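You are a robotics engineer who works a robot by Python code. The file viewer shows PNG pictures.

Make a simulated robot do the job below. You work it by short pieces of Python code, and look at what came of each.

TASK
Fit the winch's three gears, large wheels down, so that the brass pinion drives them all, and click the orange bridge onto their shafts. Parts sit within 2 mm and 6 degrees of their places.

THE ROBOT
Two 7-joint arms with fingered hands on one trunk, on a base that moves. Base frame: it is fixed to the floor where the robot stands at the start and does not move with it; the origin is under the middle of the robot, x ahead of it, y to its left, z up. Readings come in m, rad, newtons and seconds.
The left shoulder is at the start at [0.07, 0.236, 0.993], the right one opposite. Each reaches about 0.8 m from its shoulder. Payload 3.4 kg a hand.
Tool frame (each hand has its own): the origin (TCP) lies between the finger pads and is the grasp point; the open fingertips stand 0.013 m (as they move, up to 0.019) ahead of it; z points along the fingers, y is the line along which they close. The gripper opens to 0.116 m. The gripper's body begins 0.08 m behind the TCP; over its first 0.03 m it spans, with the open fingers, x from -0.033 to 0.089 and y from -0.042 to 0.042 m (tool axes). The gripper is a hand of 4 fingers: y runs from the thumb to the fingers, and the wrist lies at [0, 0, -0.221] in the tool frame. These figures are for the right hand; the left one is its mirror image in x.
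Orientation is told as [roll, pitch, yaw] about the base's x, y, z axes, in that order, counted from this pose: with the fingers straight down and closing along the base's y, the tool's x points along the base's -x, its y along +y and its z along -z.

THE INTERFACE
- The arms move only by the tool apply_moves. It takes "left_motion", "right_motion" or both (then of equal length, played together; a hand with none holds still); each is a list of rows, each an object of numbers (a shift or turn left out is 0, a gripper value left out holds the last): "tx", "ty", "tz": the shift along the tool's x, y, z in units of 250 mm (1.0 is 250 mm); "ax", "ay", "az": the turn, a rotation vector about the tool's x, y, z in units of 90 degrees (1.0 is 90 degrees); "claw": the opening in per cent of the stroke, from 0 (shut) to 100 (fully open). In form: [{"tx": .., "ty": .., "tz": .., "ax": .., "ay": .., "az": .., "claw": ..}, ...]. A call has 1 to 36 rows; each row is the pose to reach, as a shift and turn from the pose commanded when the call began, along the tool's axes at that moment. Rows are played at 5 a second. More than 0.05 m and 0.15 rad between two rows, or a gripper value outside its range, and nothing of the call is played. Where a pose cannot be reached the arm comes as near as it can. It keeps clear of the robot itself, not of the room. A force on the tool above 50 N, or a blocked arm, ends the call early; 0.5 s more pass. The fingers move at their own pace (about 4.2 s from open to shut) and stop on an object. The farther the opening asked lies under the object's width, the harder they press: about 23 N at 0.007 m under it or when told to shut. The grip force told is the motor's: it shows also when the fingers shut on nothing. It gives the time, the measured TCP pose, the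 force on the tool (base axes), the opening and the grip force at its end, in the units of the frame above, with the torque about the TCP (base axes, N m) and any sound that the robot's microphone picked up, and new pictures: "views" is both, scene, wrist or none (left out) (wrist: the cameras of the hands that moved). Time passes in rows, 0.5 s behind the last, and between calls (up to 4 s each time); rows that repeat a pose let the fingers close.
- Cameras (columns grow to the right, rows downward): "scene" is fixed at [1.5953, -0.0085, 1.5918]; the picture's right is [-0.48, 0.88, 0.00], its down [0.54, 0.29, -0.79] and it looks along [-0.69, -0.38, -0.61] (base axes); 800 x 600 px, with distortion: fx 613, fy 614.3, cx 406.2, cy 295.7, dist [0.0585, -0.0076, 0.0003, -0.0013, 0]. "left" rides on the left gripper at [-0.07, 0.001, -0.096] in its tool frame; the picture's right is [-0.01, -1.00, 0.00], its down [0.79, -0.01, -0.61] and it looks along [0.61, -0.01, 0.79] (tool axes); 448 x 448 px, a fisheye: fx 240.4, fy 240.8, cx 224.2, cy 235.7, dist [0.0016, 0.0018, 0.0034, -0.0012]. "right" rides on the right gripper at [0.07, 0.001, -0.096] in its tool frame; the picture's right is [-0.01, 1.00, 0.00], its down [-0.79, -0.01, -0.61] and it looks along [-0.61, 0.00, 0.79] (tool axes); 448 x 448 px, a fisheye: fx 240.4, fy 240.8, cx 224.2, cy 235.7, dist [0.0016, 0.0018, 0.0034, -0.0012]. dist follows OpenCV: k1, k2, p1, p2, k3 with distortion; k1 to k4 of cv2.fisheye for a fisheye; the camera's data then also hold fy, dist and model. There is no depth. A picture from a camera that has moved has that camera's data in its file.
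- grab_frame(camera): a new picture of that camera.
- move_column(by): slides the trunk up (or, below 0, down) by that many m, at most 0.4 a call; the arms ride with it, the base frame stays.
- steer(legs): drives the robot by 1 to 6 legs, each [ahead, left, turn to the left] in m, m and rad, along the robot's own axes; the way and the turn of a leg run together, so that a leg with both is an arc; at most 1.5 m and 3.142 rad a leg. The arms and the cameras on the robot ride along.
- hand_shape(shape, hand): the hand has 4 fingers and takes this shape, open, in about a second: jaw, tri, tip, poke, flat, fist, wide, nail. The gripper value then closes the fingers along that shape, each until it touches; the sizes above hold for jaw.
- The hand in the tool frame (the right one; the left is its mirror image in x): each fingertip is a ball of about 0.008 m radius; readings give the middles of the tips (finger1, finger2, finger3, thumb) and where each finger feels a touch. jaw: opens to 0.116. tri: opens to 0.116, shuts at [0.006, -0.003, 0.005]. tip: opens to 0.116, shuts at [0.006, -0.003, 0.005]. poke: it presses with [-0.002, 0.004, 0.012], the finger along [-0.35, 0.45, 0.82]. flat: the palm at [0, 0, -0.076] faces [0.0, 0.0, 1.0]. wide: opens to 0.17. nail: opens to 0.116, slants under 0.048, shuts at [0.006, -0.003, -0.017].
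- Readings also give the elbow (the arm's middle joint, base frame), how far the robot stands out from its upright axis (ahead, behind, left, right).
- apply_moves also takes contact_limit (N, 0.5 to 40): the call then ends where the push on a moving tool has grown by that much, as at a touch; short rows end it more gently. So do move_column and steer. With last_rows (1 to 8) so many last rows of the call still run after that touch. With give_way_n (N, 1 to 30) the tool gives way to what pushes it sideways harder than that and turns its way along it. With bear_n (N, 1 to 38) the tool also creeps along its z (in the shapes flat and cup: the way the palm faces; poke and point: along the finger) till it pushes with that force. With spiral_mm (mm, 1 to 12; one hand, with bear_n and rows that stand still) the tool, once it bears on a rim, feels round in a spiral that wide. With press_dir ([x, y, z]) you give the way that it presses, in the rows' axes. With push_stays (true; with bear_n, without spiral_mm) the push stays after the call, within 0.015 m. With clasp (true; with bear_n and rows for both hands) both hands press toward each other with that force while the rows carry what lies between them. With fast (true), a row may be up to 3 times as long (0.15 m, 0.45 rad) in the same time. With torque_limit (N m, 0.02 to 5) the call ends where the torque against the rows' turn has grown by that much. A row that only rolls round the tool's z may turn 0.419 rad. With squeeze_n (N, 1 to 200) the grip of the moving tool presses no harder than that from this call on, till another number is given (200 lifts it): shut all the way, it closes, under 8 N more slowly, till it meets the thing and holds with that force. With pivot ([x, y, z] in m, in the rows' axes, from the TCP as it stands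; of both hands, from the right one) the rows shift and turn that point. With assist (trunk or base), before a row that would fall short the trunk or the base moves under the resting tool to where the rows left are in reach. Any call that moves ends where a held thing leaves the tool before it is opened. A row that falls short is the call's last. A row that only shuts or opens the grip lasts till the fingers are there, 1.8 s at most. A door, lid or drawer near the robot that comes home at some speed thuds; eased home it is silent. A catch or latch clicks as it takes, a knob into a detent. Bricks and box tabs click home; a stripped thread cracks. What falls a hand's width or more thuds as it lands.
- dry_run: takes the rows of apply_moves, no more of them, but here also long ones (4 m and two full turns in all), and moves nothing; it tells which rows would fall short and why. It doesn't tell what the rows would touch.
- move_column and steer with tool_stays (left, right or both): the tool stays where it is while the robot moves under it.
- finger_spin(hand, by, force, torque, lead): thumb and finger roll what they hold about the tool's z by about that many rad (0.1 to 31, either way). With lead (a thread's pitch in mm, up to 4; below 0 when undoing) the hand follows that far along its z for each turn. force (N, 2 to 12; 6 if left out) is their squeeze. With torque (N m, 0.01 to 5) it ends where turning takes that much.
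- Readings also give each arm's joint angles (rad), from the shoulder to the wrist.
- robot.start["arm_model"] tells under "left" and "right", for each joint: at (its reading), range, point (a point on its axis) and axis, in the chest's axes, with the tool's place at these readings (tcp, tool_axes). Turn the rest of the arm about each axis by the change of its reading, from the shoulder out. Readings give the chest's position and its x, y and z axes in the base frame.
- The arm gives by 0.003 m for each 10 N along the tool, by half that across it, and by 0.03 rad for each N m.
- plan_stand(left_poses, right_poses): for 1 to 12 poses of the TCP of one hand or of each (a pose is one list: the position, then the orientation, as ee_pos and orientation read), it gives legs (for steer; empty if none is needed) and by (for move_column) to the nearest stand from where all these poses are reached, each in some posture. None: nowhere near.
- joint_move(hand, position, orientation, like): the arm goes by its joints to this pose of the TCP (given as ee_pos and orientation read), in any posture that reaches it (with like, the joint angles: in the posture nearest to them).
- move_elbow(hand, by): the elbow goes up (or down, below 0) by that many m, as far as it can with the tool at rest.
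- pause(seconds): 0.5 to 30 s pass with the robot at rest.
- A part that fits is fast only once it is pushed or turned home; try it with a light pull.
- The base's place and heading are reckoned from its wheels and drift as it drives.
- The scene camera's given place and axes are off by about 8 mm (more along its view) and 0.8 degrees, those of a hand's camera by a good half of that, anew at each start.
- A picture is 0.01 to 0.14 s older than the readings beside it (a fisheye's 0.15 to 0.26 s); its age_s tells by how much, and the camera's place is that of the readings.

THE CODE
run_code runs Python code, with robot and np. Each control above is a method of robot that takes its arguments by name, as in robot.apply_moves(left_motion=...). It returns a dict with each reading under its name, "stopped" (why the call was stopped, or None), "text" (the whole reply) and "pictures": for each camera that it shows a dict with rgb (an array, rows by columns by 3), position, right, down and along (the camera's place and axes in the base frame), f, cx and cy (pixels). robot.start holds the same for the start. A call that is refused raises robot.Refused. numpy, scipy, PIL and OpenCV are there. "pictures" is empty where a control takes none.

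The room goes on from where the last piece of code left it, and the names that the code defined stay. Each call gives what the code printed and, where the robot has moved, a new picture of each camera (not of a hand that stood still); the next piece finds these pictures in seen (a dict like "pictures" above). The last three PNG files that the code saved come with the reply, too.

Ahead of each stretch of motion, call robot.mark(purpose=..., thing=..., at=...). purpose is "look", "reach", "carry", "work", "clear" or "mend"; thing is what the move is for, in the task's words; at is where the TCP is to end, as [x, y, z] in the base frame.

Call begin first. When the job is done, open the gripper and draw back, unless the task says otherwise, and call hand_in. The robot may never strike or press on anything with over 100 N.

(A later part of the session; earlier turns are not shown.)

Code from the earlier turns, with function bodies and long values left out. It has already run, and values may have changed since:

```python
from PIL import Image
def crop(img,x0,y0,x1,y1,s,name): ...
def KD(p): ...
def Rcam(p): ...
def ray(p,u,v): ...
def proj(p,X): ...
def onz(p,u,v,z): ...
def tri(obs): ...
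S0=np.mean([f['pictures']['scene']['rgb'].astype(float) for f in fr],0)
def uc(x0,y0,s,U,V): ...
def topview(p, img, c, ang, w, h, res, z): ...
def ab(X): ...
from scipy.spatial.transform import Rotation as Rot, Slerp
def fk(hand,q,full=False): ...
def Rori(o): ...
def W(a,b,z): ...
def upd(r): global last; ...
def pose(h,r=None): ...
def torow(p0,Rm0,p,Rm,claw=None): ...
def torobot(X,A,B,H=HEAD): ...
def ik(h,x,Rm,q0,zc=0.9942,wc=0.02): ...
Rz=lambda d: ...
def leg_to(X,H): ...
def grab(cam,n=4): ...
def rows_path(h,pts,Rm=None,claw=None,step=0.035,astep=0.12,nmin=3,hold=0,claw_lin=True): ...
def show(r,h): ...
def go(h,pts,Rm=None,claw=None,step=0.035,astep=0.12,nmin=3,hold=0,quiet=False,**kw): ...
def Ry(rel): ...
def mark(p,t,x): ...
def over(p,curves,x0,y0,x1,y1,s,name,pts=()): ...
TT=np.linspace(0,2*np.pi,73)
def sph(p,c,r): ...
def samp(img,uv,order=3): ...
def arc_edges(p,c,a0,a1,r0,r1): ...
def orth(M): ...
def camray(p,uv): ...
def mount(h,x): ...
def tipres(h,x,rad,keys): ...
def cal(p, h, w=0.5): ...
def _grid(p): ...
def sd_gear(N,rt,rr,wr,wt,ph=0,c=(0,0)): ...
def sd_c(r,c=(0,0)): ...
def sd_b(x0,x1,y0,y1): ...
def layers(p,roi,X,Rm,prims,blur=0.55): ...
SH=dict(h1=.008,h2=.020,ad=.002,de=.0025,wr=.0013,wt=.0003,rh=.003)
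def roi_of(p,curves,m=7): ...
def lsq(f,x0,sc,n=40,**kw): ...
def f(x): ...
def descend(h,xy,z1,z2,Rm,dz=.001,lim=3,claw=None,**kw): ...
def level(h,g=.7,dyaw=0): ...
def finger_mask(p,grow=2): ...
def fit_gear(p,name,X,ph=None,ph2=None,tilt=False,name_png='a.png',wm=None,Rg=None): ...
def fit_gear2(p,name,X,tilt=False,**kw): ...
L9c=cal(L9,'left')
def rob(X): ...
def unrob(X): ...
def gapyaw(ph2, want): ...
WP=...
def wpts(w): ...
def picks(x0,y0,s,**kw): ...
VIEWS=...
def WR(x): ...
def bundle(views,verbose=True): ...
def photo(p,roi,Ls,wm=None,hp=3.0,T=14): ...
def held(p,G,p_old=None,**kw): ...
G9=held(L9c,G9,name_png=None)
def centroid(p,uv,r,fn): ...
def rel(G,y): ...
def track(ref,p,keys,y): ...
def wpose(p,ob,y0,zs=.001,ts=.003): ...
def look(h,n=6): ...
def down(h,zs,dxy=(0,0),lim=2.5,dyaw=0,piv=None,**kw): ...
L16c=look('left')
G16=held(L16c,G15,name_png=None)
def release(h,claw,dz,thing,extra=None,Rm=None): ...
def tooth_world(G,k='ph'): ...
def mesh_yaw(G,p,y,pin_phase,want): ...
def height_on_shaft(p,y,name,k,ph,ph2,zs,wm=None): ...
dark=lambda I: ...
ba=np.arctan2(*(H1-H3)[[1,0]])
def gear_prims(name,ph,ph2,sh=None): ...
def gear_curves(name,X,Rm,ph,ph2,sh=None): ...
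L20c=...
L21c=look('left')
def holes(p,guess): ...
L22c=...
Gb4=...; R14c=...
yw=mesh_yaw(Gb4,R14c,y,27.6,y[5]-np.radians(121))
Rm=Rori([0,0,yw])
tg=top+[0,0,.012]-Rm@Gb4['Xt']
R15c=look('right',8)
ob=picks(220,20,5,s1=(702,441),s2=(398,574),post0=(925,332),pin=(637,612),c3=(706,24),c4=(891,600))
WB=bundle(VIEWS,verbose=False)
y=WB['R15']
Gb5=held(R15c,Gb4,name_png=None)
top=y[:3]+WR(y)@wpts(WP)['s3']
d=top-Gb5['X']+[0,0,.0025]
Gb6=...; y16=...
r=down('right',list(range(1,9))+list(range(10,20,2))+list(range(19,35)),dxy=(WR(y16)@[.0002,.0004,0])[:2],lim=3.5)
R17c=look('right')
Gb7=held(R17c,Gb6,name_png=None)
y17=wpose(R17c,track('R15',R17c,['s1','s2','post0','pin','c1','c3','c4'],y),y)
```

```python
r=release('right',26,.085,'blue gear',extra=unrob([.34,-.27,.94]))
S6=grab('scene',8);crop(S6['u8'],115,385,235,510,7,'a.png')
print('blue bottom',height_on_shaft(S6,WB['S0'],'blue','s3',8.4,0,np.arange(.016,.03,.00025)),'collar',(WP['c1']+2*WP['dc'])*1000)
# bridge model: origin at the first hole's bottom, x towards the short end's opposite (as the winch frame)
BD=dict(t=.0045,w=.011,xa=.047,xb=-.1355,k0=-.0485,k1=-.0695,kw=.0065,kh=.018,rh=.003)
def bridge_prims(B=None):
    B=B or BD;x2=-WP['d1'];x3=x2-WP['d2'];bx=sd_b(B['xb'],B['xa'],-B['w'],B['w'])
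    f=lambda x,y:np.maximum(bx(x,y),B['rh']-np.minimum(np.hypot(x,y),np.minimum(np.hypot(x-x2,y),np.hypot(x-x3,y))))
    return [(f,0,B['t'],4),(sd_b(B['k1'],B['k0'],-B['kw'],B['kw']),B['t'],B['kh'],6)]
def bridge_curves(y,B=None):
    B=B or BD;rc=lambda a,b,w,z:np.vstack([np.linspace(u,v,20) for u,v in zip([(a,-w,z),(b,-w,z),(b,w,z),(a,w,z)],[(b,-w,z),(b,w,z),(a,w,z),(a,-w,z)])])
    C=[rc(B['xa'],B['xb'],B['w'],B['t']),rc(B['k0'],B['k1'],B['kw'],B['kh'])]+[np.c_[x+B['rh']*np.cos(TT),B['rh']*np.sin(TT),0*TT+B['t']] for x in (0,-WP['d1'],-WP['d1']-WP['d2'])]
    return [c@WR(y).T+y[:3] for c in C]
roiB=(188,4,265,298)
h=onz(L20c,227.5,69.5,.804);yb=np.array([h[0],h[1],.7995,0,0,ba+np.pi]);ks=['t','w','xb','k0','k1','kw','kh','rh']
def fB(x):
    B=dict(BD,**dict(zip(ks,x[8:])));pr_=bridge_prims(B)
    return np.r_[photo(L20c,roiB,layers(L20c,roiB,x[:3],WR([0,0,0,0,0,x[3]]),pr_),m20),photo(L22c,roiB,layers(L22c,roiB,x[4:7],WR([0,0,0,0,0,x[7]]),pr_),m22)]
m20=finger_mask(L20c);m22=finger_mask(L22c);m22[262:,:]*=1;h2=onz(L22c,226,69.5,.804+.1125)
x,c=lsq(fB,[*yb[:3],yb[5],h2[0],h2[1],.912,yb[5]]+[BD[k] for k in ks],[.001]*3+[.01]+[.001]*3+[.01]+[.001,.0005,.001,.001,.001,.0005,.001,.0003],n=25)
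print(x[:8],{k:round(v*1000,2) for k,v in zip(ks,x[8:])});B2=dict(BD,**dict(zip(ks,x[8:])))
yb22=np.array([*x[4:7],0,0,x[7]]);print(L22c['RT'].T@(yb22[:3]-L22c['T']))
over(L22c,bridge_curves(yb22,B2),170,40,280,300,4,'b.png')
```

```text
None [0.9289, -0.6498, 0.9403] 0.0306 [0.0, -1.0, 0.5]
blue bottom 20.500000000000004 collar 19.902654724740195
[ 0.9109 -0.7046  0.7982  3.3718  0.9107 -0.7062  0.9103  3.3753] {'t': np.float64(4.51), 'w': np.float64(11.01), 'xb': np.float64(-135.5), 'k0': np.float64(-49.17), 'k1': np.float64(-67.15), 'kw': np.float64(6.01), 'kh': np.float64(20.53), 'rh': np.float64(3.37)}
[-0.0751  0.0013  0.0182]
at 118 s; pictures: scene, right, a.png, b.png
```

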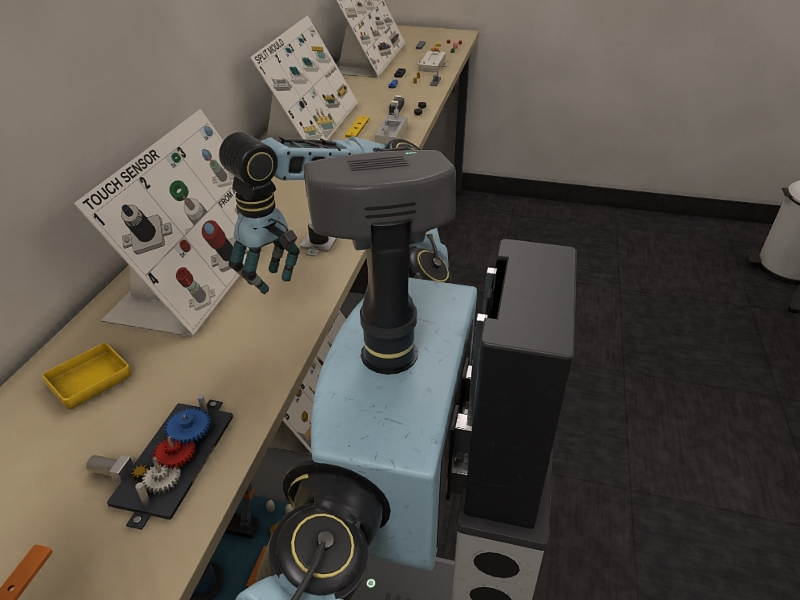

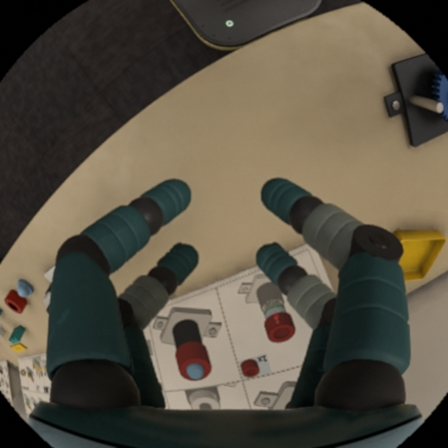

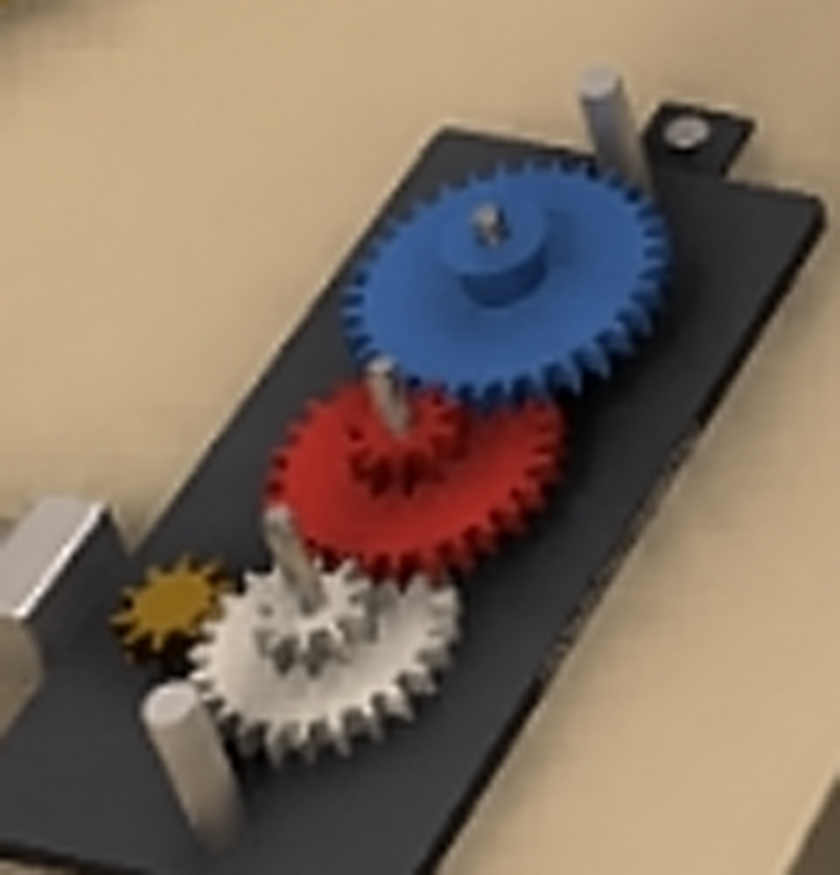

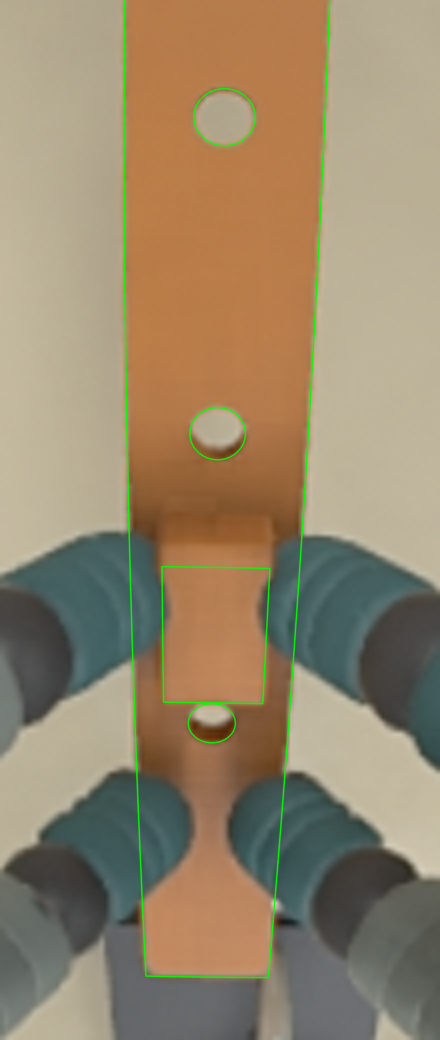

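```python
BD.update(rh=.00335)
Bt=L22c['RT'].T@(yb22[:3]-L22c['T']);BR=L22c['RT'].T@WR(yb22)
yw_=np.array([1.266,-.6048,.806,0,0,np.radians(13.45)])
pL,RL=pose('left');Rm=WR(yw_)@BR.T;tg=yw_[:3]+[0,0,WP['hs']+.011]-Rm@Bt
turn=(Rot.from_matrix(Rm@RL.T).as_euler('xyz')[2])%(2*np.pi);rest=Rot.from_matrix(Rm@(Rot.from_rotvec([0,0,turn]).as_matrix()@RL).T).as_rotvec();print(np.degrees(turn),rest,tg,rob(tg))
rows=[];n=28
for i in range(1,n+1):
    t=i/n;u=.5*t+.5*(3*t*t-2*t**3);p=pL+(tg-pL)*u;v=np.clip((t-.6)/.4,0,1);p[2]=pL[2]+(tg[2]-pL[2])*(3*v*v-2*v**3)
    rows.append(torow(pL,RL,p,Rot.from_rotvec(rest*u).as_matrix()@Rot.from_rotvec([0,0,turn*u]).as_matrix()@RL))
t=robot.dry_run(left_motion=rows)['text'];print(t.split('\n')[0])
if 'every row' in t:
    mark('carry','orange bridge',tg-[0,0,.018])
    r=upd(robot.apply_moves(left_motion=rows));print(r['stopped'],r['left_ee_pos'],r['left_orientation'],r['left_gripper_width'],r['left_joint angles'])
    L23c=look('left',8);crop(L23c['u8'],130,0,320,240,5,'a.png')
```

```text
180.3669693954847 [ 0.0007  0.     -0.    ] [ 1.1932 -0.6236  0.8838] [ 0.3807 -0.0077  0.8838]
left hand would fall short: row 28 (row 28: joint 7 at its end (1 is at the shoulder); short by 0.002 m and 1.745 rad; another posture of the arm reaches the last pose; with assist the robot looks for a place from which the rows are in reach)
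at 118 s; pictures: scene
```

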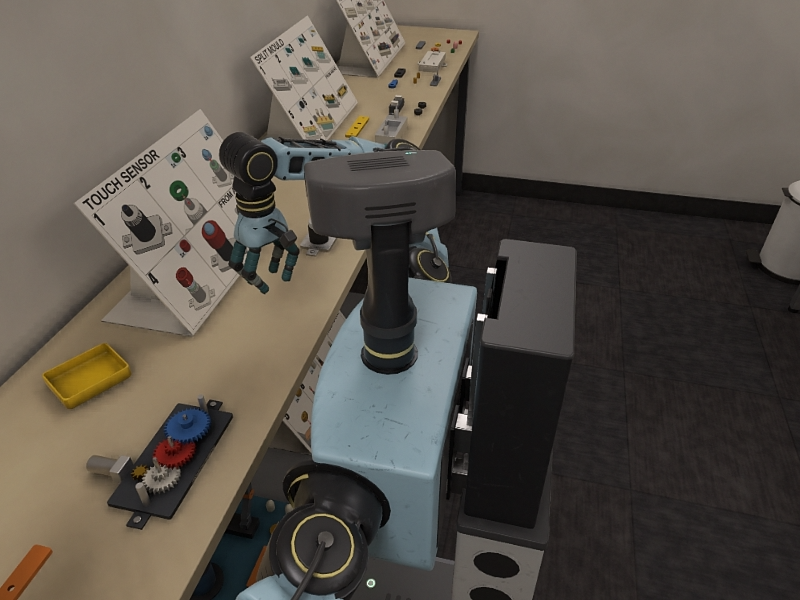

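```python
turn=np.radians(179.85);rows=[]
for i in range(1,n+1):
    t=i/n;u=.5*t+.5*(3*t*t-2*t**3);p=pL+(tg-pL)*u;v=np.clip((t-.6)/.4,0,1);p[2]=pL[2]+(tg[2]-pL[2])*(3*v*v-2*v**3)
    rows.append(torow(pL,RL,p,Rot.from_rotvec(rest*u).as_matrix()@Rot.from_rotvec([0,0,turn*u]).as_matrix()@RL))
t=robot.dry_run(left_motion=rows)['text'];print(t.split('\n')[0],rows[-1])
if 'every row' in t:
    mark('carry','orange bridge',tg-[0,0,.018])
    r=upd(robot.apply_moves(left_motion=rows));print(r['stopped'],r['left_ee_pos'],r['left_orientation'],r['left_gripper_width'],r['left_joint angles'])
    L23c=look('left',8);crop(L23c['u8'],130,0,320,240,5,'a.png')
```

```text
every row is in reach {'tx': -1.4732757195799897, 'ty': -0.038687004570930966, 'tz': 0.18608555366810475, 'ax': -0.00410157405099467, 'ay': -0.0013511336605294356, 'az': -1.9983286590473641}
None [1.1938, -0.6226, 0.8842] [0.0, -0.005, 0.227] 0.0086 [2.065, 0.3, -1.714, 1.78, -1.11, 1.492, 1.408]
at 124 s; pictures: scene, left, a.png
```

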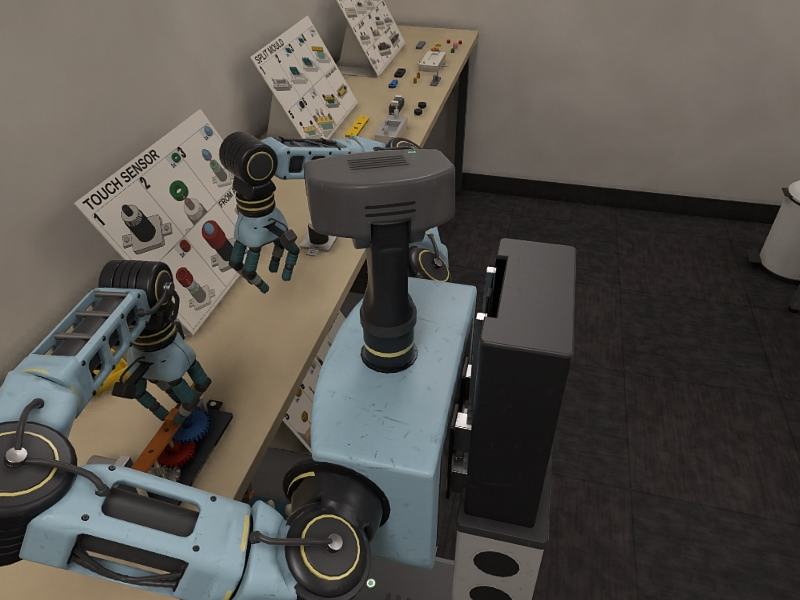

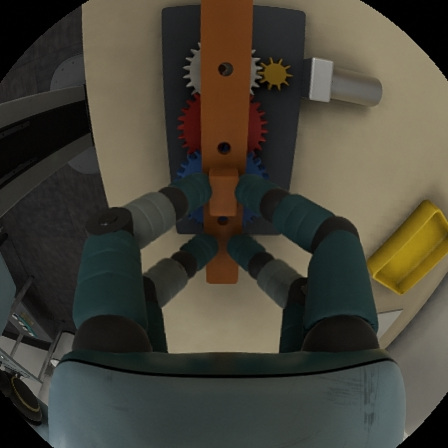

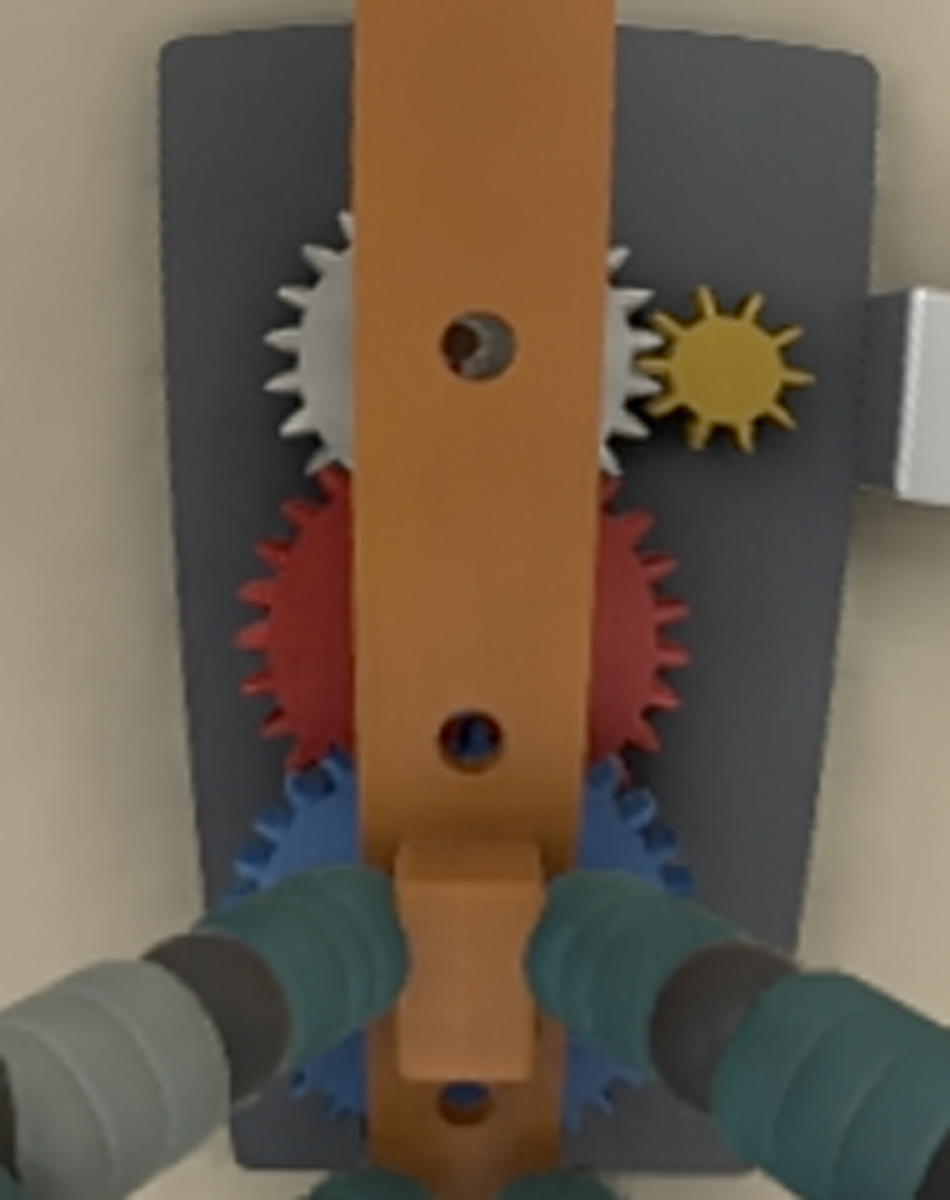

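```python
def winch_prims(phs):
    x2=-WP['d1'];x3=x2-WP['d2'];g=lambda N,ph,c,wr=SH['wr']:sd_gear(N,N*.001+SH['ad'],N*.001-SH['de'],wr,SH['wt'],np.radians(ph),c)
    return [(sd_b(WP['xb'],WP['xa'],WP['yb'],WP['ya']),-.008,0,1),(g(10,phs[0],(0,-WP['dp']),.0011),.001,WP['hb'],3),(g(24,phs[1],(0,0)),.0025,.0105,3),(g(28,phs[2],(x2,0)),.0115,.0195,3),(g(32,phs[3],(x3,0)),.0205,.0285,4)]
def orange_mask(p,yb_):
    L=layers(p,(0,0,448,448),yb_[:3],WR(yb_),[(sd_b(BD['xb']-.001,.06,-BD['w']-.001,BD['w']+.001),0,BD['t'],1)]);return (L.sum(2)<.02).astype(np.uint8)
PH=[18,7.1,10.7,8.4]
def fit_both(p,yw0,png='a.png'):
    Rb=p['RT']@BR;e=Rot.from_matrix(Rb).as_euler('xyz')[2];tl=Rot.from_matrix(Rb@Rot.from_rotvec([0,0,-e]).as_matrix()).as_rotvec()
    b0=np.array([*(p['T']+p['RT']@Bt),tl[0],tl[1],e]);fm=finger_mask(p);mb=fm.copy();mb[165:218,205:245]=0
    f=lambda x:np.r_[photo(p,roiB,layers(p,roiB,x[:3],WR(x),bridge_prims()),mb),(x[3:5]-b0[3:5])*2000]
    b,c=lsq(f,b0,[.001]*3+[.01]*3,n=15);print('bridge in tool',p['RT'].T@(b[:3]-p['T'])*1000,'change',(b-b0)[:3]*1000,np.degrees(b-b0)[3:])
    m=fm*orange_mask(p,b);m[195:,:]=0;m[40:115,300:]=0;roi=(150,0,318,210)
    f=lambda x:photo(p,roi,layers(p,roi,x[:3],WR([*x[:3],yw0[3],yw0[4],x[3]]),winch_prims(x[4:])),m)
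    x,c=lsq(f,[*yw0[:3],yw0[5],*PH],[.001]*3+[.01]+[2,1,1,1],n=20);w=np.array([*x[:3],yw0[3],yw0[4],x[3]]);print('winch',w[:3],np.degrees(w[3:]),'phases',x[4:])
    for xh in (WP['p0'],0,-WP['d1'],-WP['d1']-WP['d2'],-.127): print('  x=%.0f'%(xh*1000),(WR(w).T@(b[:3]+WR(b)@[xh,0,0]-w[:3])-[xh,0,0])*1000)
    return w,b
ob=picks(130,0,5,s1=(459,344),pin=(727,370),c3=(160,39),c4=(879,62),c1=(236,1170))
y23=wpose(L23c,ob,yw_,zs=.002,ts=.005)
w,b=fit_both(L23c,y23)
print('by points',[(WR(y23).T@(b[:3]+WR(b)@[xh,0,0]-y23[:3])-[xh,0,0])*1000 for xh in (0,-.081)])
```

```text
winch [ 1.2673 -0.6033  0.8075] [-0.3382  0.0443 13.4379] res px 0.24092831003770776
bridge in tool [-75.169    1.4576  17.4892] change [0.0261 0.2138 0.7544] [-0.0408 -0.5043  0.1499]
winch [ 1.2674 -0.6032  0.808 ] [-0.3382  0.0443 13.6088] phases [18.222   7.4588 11.1483  7.179 ]
  x=39 [-0.7863 -2.1635 58.9865]
  x=0 [-0.7814 -1.8413 58.46  ]
  x=-38 [-0.7767 -1.5266 57.9457]
  x=-81 [-0.7714 -1.1782 57.3765]
  x=-127 [-0.7658 -0.8007 56.7598]
by points [array([-0.7003, -1.759 , 58.9725]), array([-0.692 , -1.3368, 57.8881])]
at 124 s; pictures: none, as the robot has not moved
```

```python
def bridge_move(w,b,zc,gp=.7):
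    cen=np.array([-.04,0,0]);cb=b[:3]+WR(b)@cen;cw=w[:3]+WR(w)@(cen+[0,0,zc]);rv=WR(w).T@Rot.from_matrix(WR(w)@WR(b).T).as_rotvec();rv*=[0,gp,1];Rq=Rot.from_rotvec(WR(w)@rv).as_matrix()
    p0,Rm0=pose('left');arm=Rm0@(Bt+BR@cen);print('shift',(cw-cb)*1000,'turn',np.degrees(rv));return p0+(cw-cb)+arm-Rq@arm,Rq@Rm0
tg,Rm=bridge_move((w+y23)/2,b,WP['hs']+.0025)
r=go('left',[tg],Rm,step=.004,quiet=True);print(r['stopped'],r['left_ee_pos'],r['left_orientation'],r['left_force'])
L24c=look('left',8);w,b=fit_both(L24c,w);crop(L24c['u8'],185,45,265,170,6,'a.png')
```

```text
shift [ 0.3523  1.6208 -6.9507] turn [-0.      0.5374  0.3827]
None [1.1933, -0.622, 0.8771] [-0.001, 0.003, 0.229] [0.6, -0.3, -0.1]
bridge in tool [-75.1984   1.4453  17.3575] change [0.0629 0.2109 0.8852] [-0.0374 -0.5504  0.1476]
winch [ 1.2655 -0.6039  0.8065] [-0.3382  0.0443 13.6881] phases [18.2199  7.4626 10.8781  7.3224]
  x=39 [ 0.9485 -0.8634 52.3973]
  x=0 [ 0.9505 -0.558  52.1428]
  x=-38 [ 0.9525 -0.2597 51.8943]
  x=-81 [ 0.9547  0.0704 51.6191]
  x=-127 [ 0.957   0.4281 51.321 ]
at 125 s; pictures: scene, left, a.png
```

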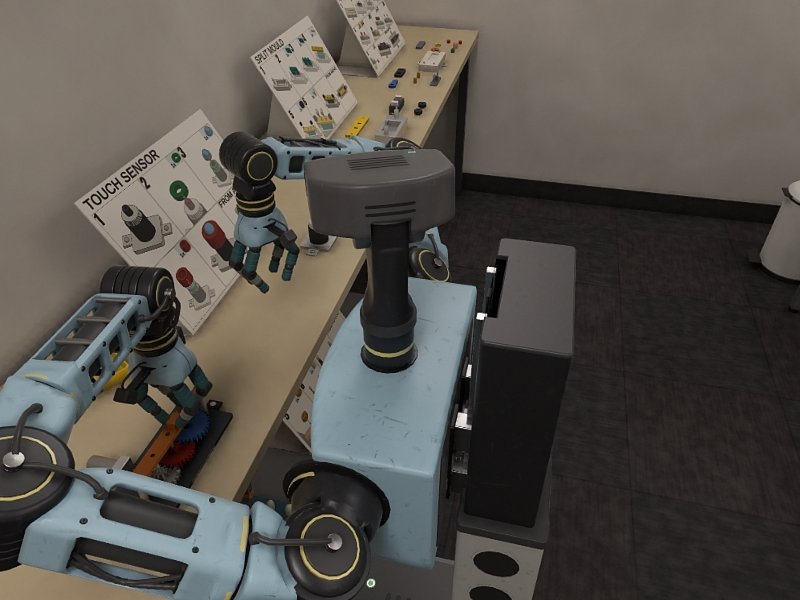

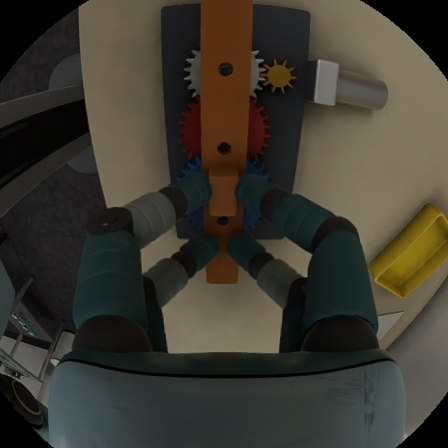

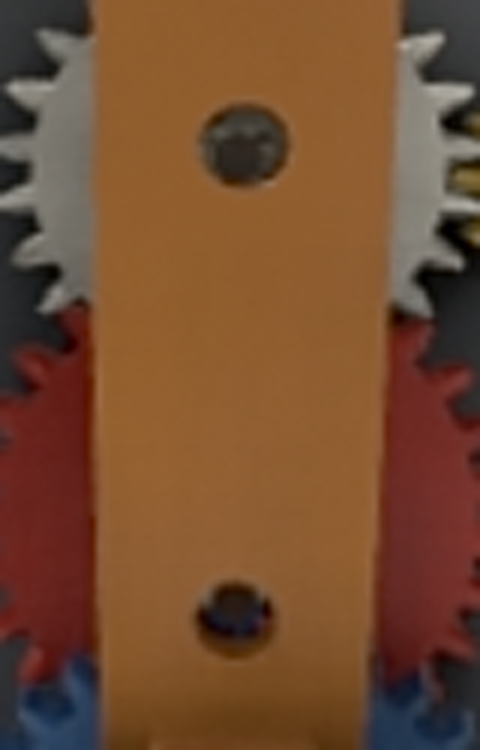

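```python
mark('work','orange bridge',pose('left')[0]-[0,0,.010])
r=down('left',list(np.arange(.6,14,.8)),dxy=(WR(w)@[-.0008,.00025,0])[:2],dyaw=np.radians(.3),piv=Bt+BR@[-.04,0,0],lim=4)
print(r['left_moment'],[k for k in r if not k.startswith(('left','right'))])
L25c=look('left',8);w,b=fit_both(L25c,w);crop(L25c['u8'],170,40,280,240,5,'a.png')
```

```text
stopped in row 14 (left hand): the force on the tool changed by as much as was asked; the commanded pose now lies on the row's line, as far along as the tool got | [1.194, -0.6218, 0.8681] F [0.9, -1.4, -1.5] w 0.0087 touch [[-0.019, 0.0077, 0.0044], [0.018, 0.0116, 0.0138], [0.0171, -0.0096, 0.0141], [-0.0187, -0.0065, 0.0043]] ['heard: snap']
[0.0, 0.01, -0.01] ['stopped', 'text', 'time_s', 'trunk travel left (down, up)', 'robot x, y, heading', 'stands out', 'chest position', 'chest axes', 'heard', 'stopped in row 14 (left hand)', 'pictures']
bridge in tool [-75.1343   1.2304  17.1841] change [ 0.0503 -0.0133  1.0589] [-0.0793 -0.649   0.0304]
winch [ 1.2665 -0.6032  0.8072] [-0.3382  0.0443 13.6433] phases [18.1024  7.5434 11.1284  7.2833]
  x=39 [ 0.2022 -0.2426 43.6415]
  x=0 [ 0.2035 -0.1853 43.3312]
  x=-38 [ 0.2047 -0.1294 43.028 ]
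  x=-81 [ 0.2061 -0.0675 42.6925]
  x=-127 [ 0.2076 -0.0005 42.3289]
at 129 s; pictures: scene, left, a.png
```

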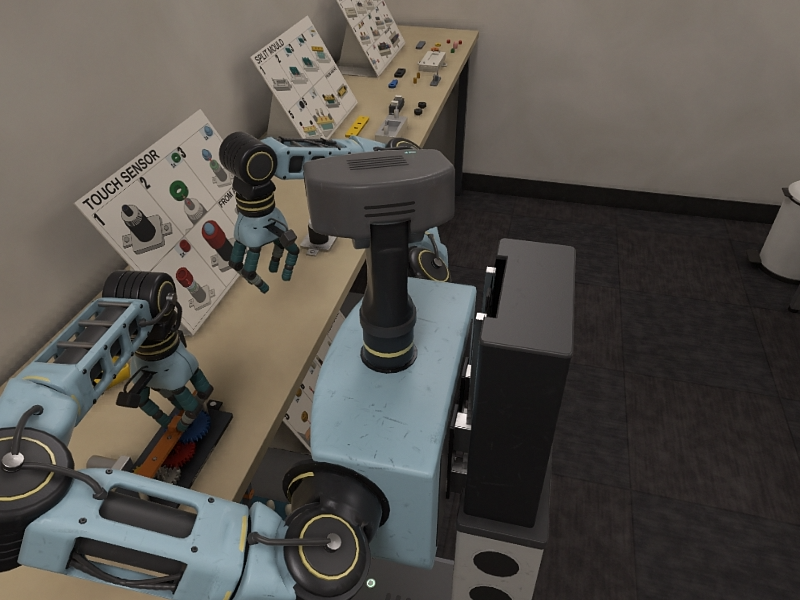

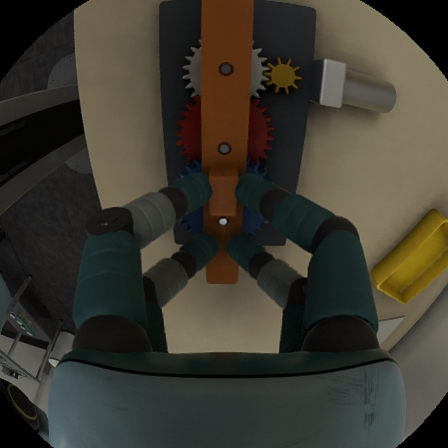

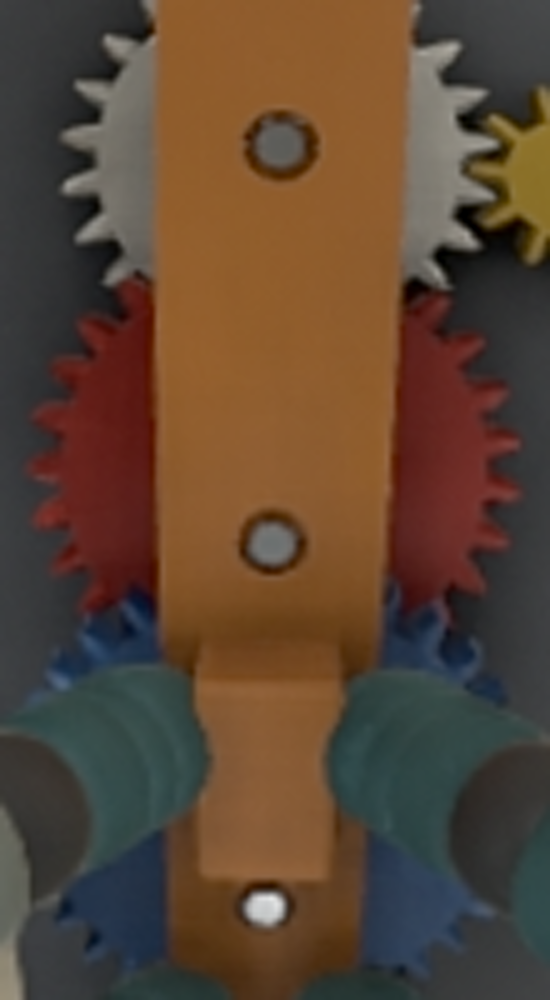

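```python
mark('work','orange bridge',pose('left')[0]-[0,0,.001])
r=down('left',list(np.arange(.6,6.1,.6)),lim=10)
L26c=look('left',6);w,b=fit_both(L26c,w)
f0=r['left_force'][2]
r=down('left',list(-np.arange(.5,5.1,.5)),lim=float(max(f0,0)+3.5))
L27c=look('left',6);w,b=fit_both(L27c,w)
```

```text
stopped in row 10 (left hand): the force on the tool changed by as much as was asked; the commanded pose now lies on the row's line, as far along as the tool got | [1.194, -0.6217, 0.8677] F [1.6, -0.7, 0.1] w 0.0089 touch [[-0.019, 0.0082, 0.0038], [0.0183, 0.0114, 0.0128], [0.0178, -0.0103, 0.014], [-0.0198, -0.0056, 0.0042]] []
bridge in tool [-75.1366   1.2101  16.8512] change [ 0.0606 -0.027   1.3918] [ 0.0546 -0.7874  0.0495]
winch [ 1.2668 -0.6033  0.8069] [-0.3382  0.0443 13.6599] phases [18.0327  7.6055 11.1026  7.5061]
  x=39 [ 0.1471 -0.1566 43.4088]
  x=0 [ 0.1485 -0.1128 43.0831]
  x=-38 [ 0.1498 -0.07   42.7649]
  x=-81 [ 0.1513 -0.0226 42.4128]
  x=-127 [ 0.1529  0.0287 42.0313]
stopped in row 5 (left hand): the force on the tool changed by as much as was asked; the commanded pose now lies on the row's line, as far along as the tool got | [1.194, -0.6217, 0.8679] F [1.0, -0.3, -2.1] w 0.0089 touch [[-0.0194, 0.008, 0.0038], [0.0184, 0.0123, 0.0133], [0.0177, -0.0101, 0.0141], [-0.0188, -0.0055, 0.0042]] []
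bridge in tool [-75.1305   1.1597  17.1864] change [ 0.0644 -0.079   1.0568] [ 0.0196 -0.6005  0.0307]
winch [ 1.2667 -0.6033  0.8068] [-0.3382  0.0443 13.657 ] phases [18.0672  7.573  11.1152  7.3114]
  x=39 [ 0.2203 -0.2207 43.293 ]
  x=0 [ 0.2209 -0.1659 43.0755]
  x=-38 [ 0.2215 -0.1124 42.863 ]
  x=-81 [ 0.2222 -0.0532 42.6278]
  x=-127 [ 0.223   0.0109 42.373 ]
at 133 s; pictures: scene
```

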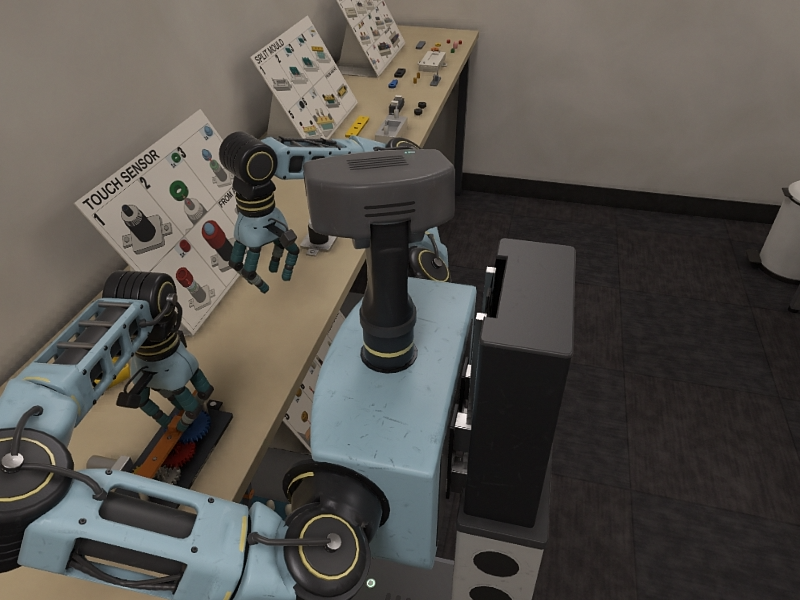

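```python
p0,Rm0=pose('left');pts=[p0+[0,0,.08],unrob([.36,.30,.96])];mark('clear','orange bridge',pts[-1])
rows=[dict(claw=25,tz=.0003/.25)]*4+rows_path('left',pts,None,25,step=.025)
r=upd(robot.apply_moves(left_motion=rows));print(r['stopped'],r['left_ee_pos'],r['left_gripper_width'],r.get('heard'),r['right_ee_pos'],r['right_gripper_width'])
S7=grab('scene',8);crop(S7['u8'],80,375,245,535,6,'a.png')
y0=WB['S0'];yB=y0.copy();yB[:3]+=WR(y0)@[0,0,WP['hp']]
roi=(115,385,225,505);zs=np.arange(.038,.05,.00025)
c=[np.sum(photo(S7,roi,layers(S7,roi,y0[:3]+WR(y0)@[0,0,z],WR(y0),bridge_prims()))**2) for z in zs];print('bridge bottom',zs[np.argmin(c)]*1000,'posts',WP['hp']*1000)
D=np.abs(S7['img']*S0[330:370,20:100].mean()/S7['img'][330:370,20:100].mean()-S0).max(2);Image.fromarray(np.clip(D*4,0,255).astype(np.uint8)).save('b.png')
```

```text
None [1.4865, -0.5279, 0.9611] 0.0292 None [0.9278, -0.649, 0.9392] 0.0306
bridge bottom 44.25000000000001 posts 41.9250797899542
at 139 s; pictures: scene, left, a.png, b.png
```

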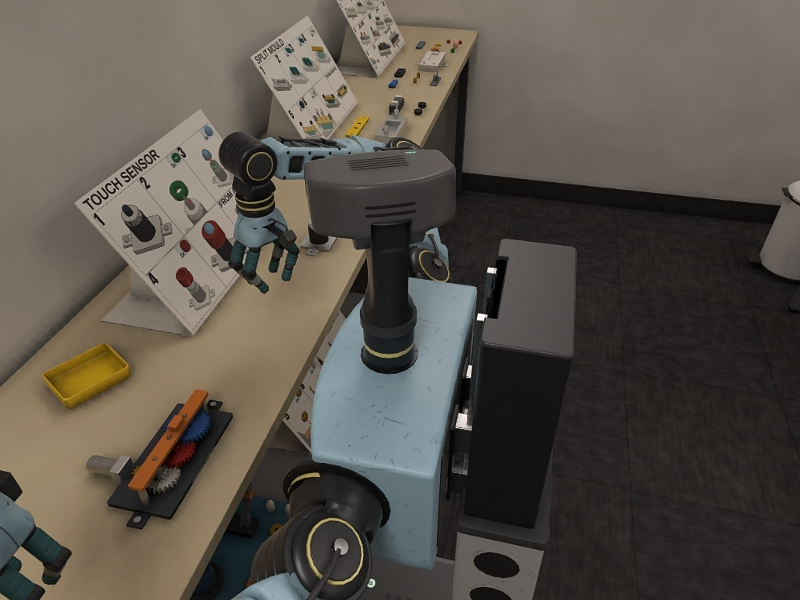

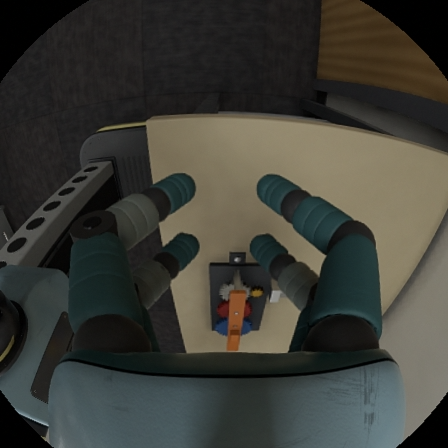

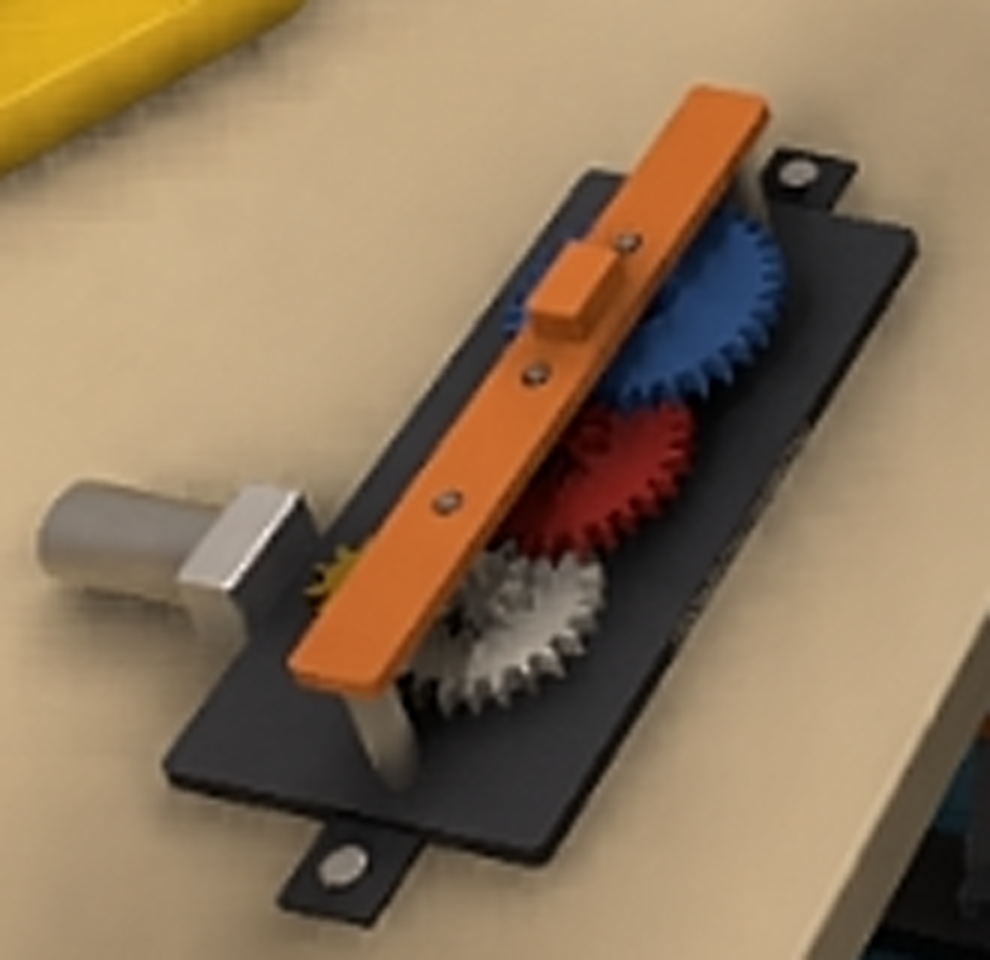

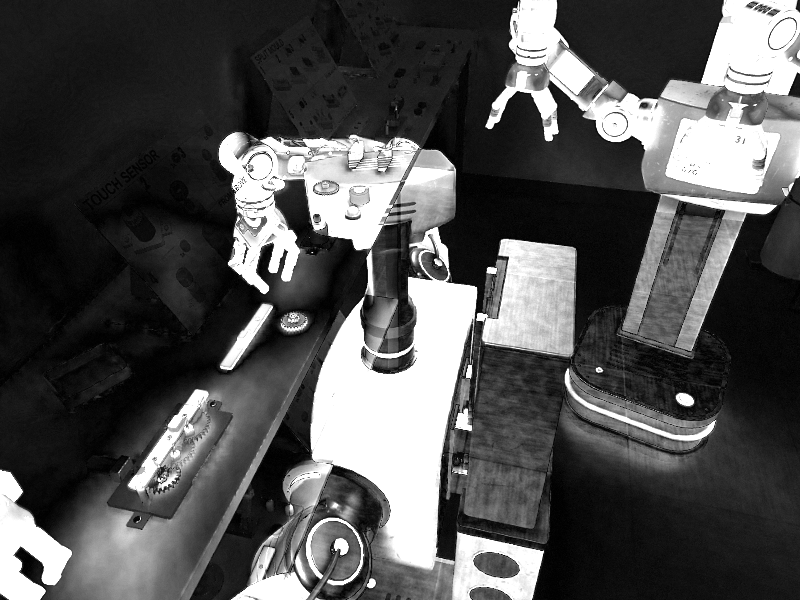

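```python
best=[]
for t_ in np.arange(.004,.0081,.0005):
    c=[np.sum(photo(S7,roi,layers(S7,roi,y0[:3]+WR(y0)@[0,0,z],WR(y0),bridge_prims(dict(BD,t=t_))))**2) for z in zs];best.append((round(min(c)),round(t_*1000,1),round(zs[np.argmin(c)]*1000,2)))
print('scene: cost, thickness, bottom',sorted(best)[:4])
best=[]
for t_ in np.arange(.004,.0081,.0005):
    rr=(205,130,247,240);mm=m22.copy();mm[160:215]=0;X=yb22[:3]+[0,0,.0045-t_]
    best.append((round(np.sum(photo(L22c,rr,layers(L22c,rr,X,WR(yb22),bridge_prims(dict(BD,t=t_))[:1]),mm)**2)),round(t_*1000,1)))
print('hand camera thickness',sorted(best)[:3])
print('lift of bridge from bench',(L26c['tcp'][2]-L21c['tcp'][2])*1000,' white',(L16c['tcp'][2]-G16['Xt'][2]-L9c['tcp'][2]+G9['Xt'][2])*1000,' posts over first collar',(WP['hp']-WP['c1'])*1000)
L28c=look('left',8);crop(L28c['u8'],200,245,290,355,8,'a.png')
R18c=look('right',8);crop(R18c['u8'],375,45,448,155,8,'b.png')
```

```text
scene: cost, thickness, bottom [(4195763, np.float64(7.0), np.float64(42.25)), (4198782, np.float64(6.5), np.float64(42.5)), (4214101, np.float64(7.5), np.float64(41.75)), (4215666, np.float64(6.0), np.float64(43.0))]
hand camera thickness [(85855, np.float64(4.5)), (97819, np.float64(5.0)), (97874, np.float64(4.0))]
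lift of bridge from bench 49.700000000000074  white 10.124237876084182  posts over first collar 40.058841012271294
at 139 s; pictures: a.png, b.png
```

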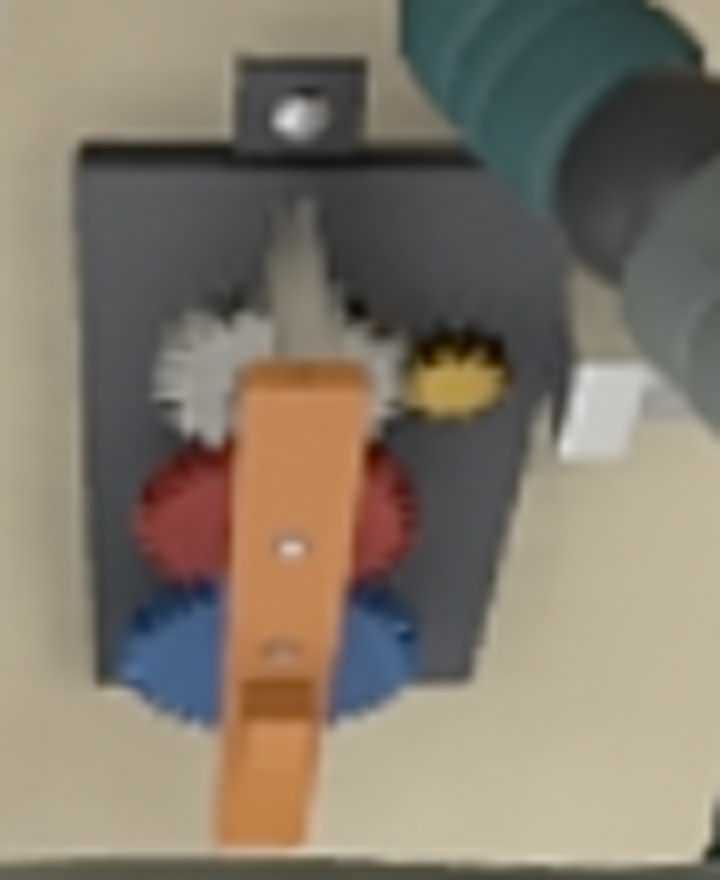

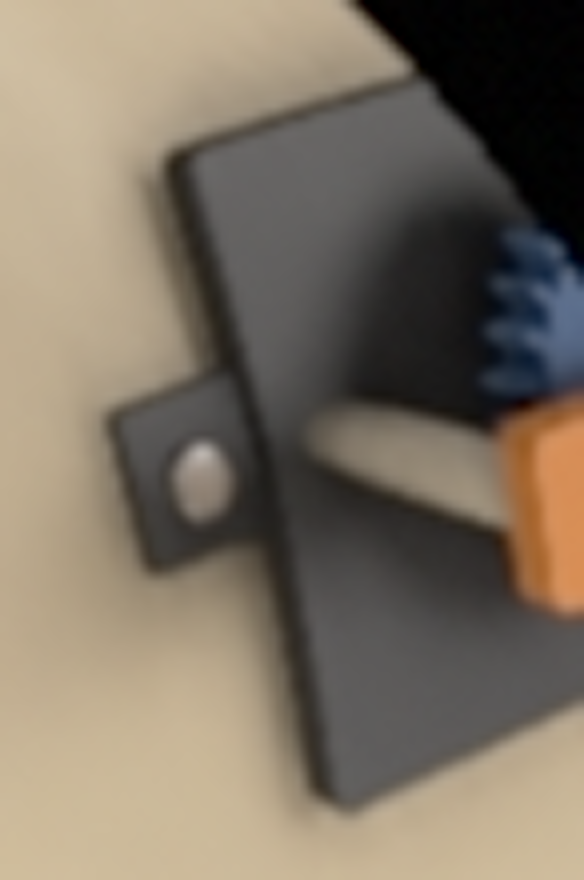

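Request:
hand_in()

```text
Handed in.
```

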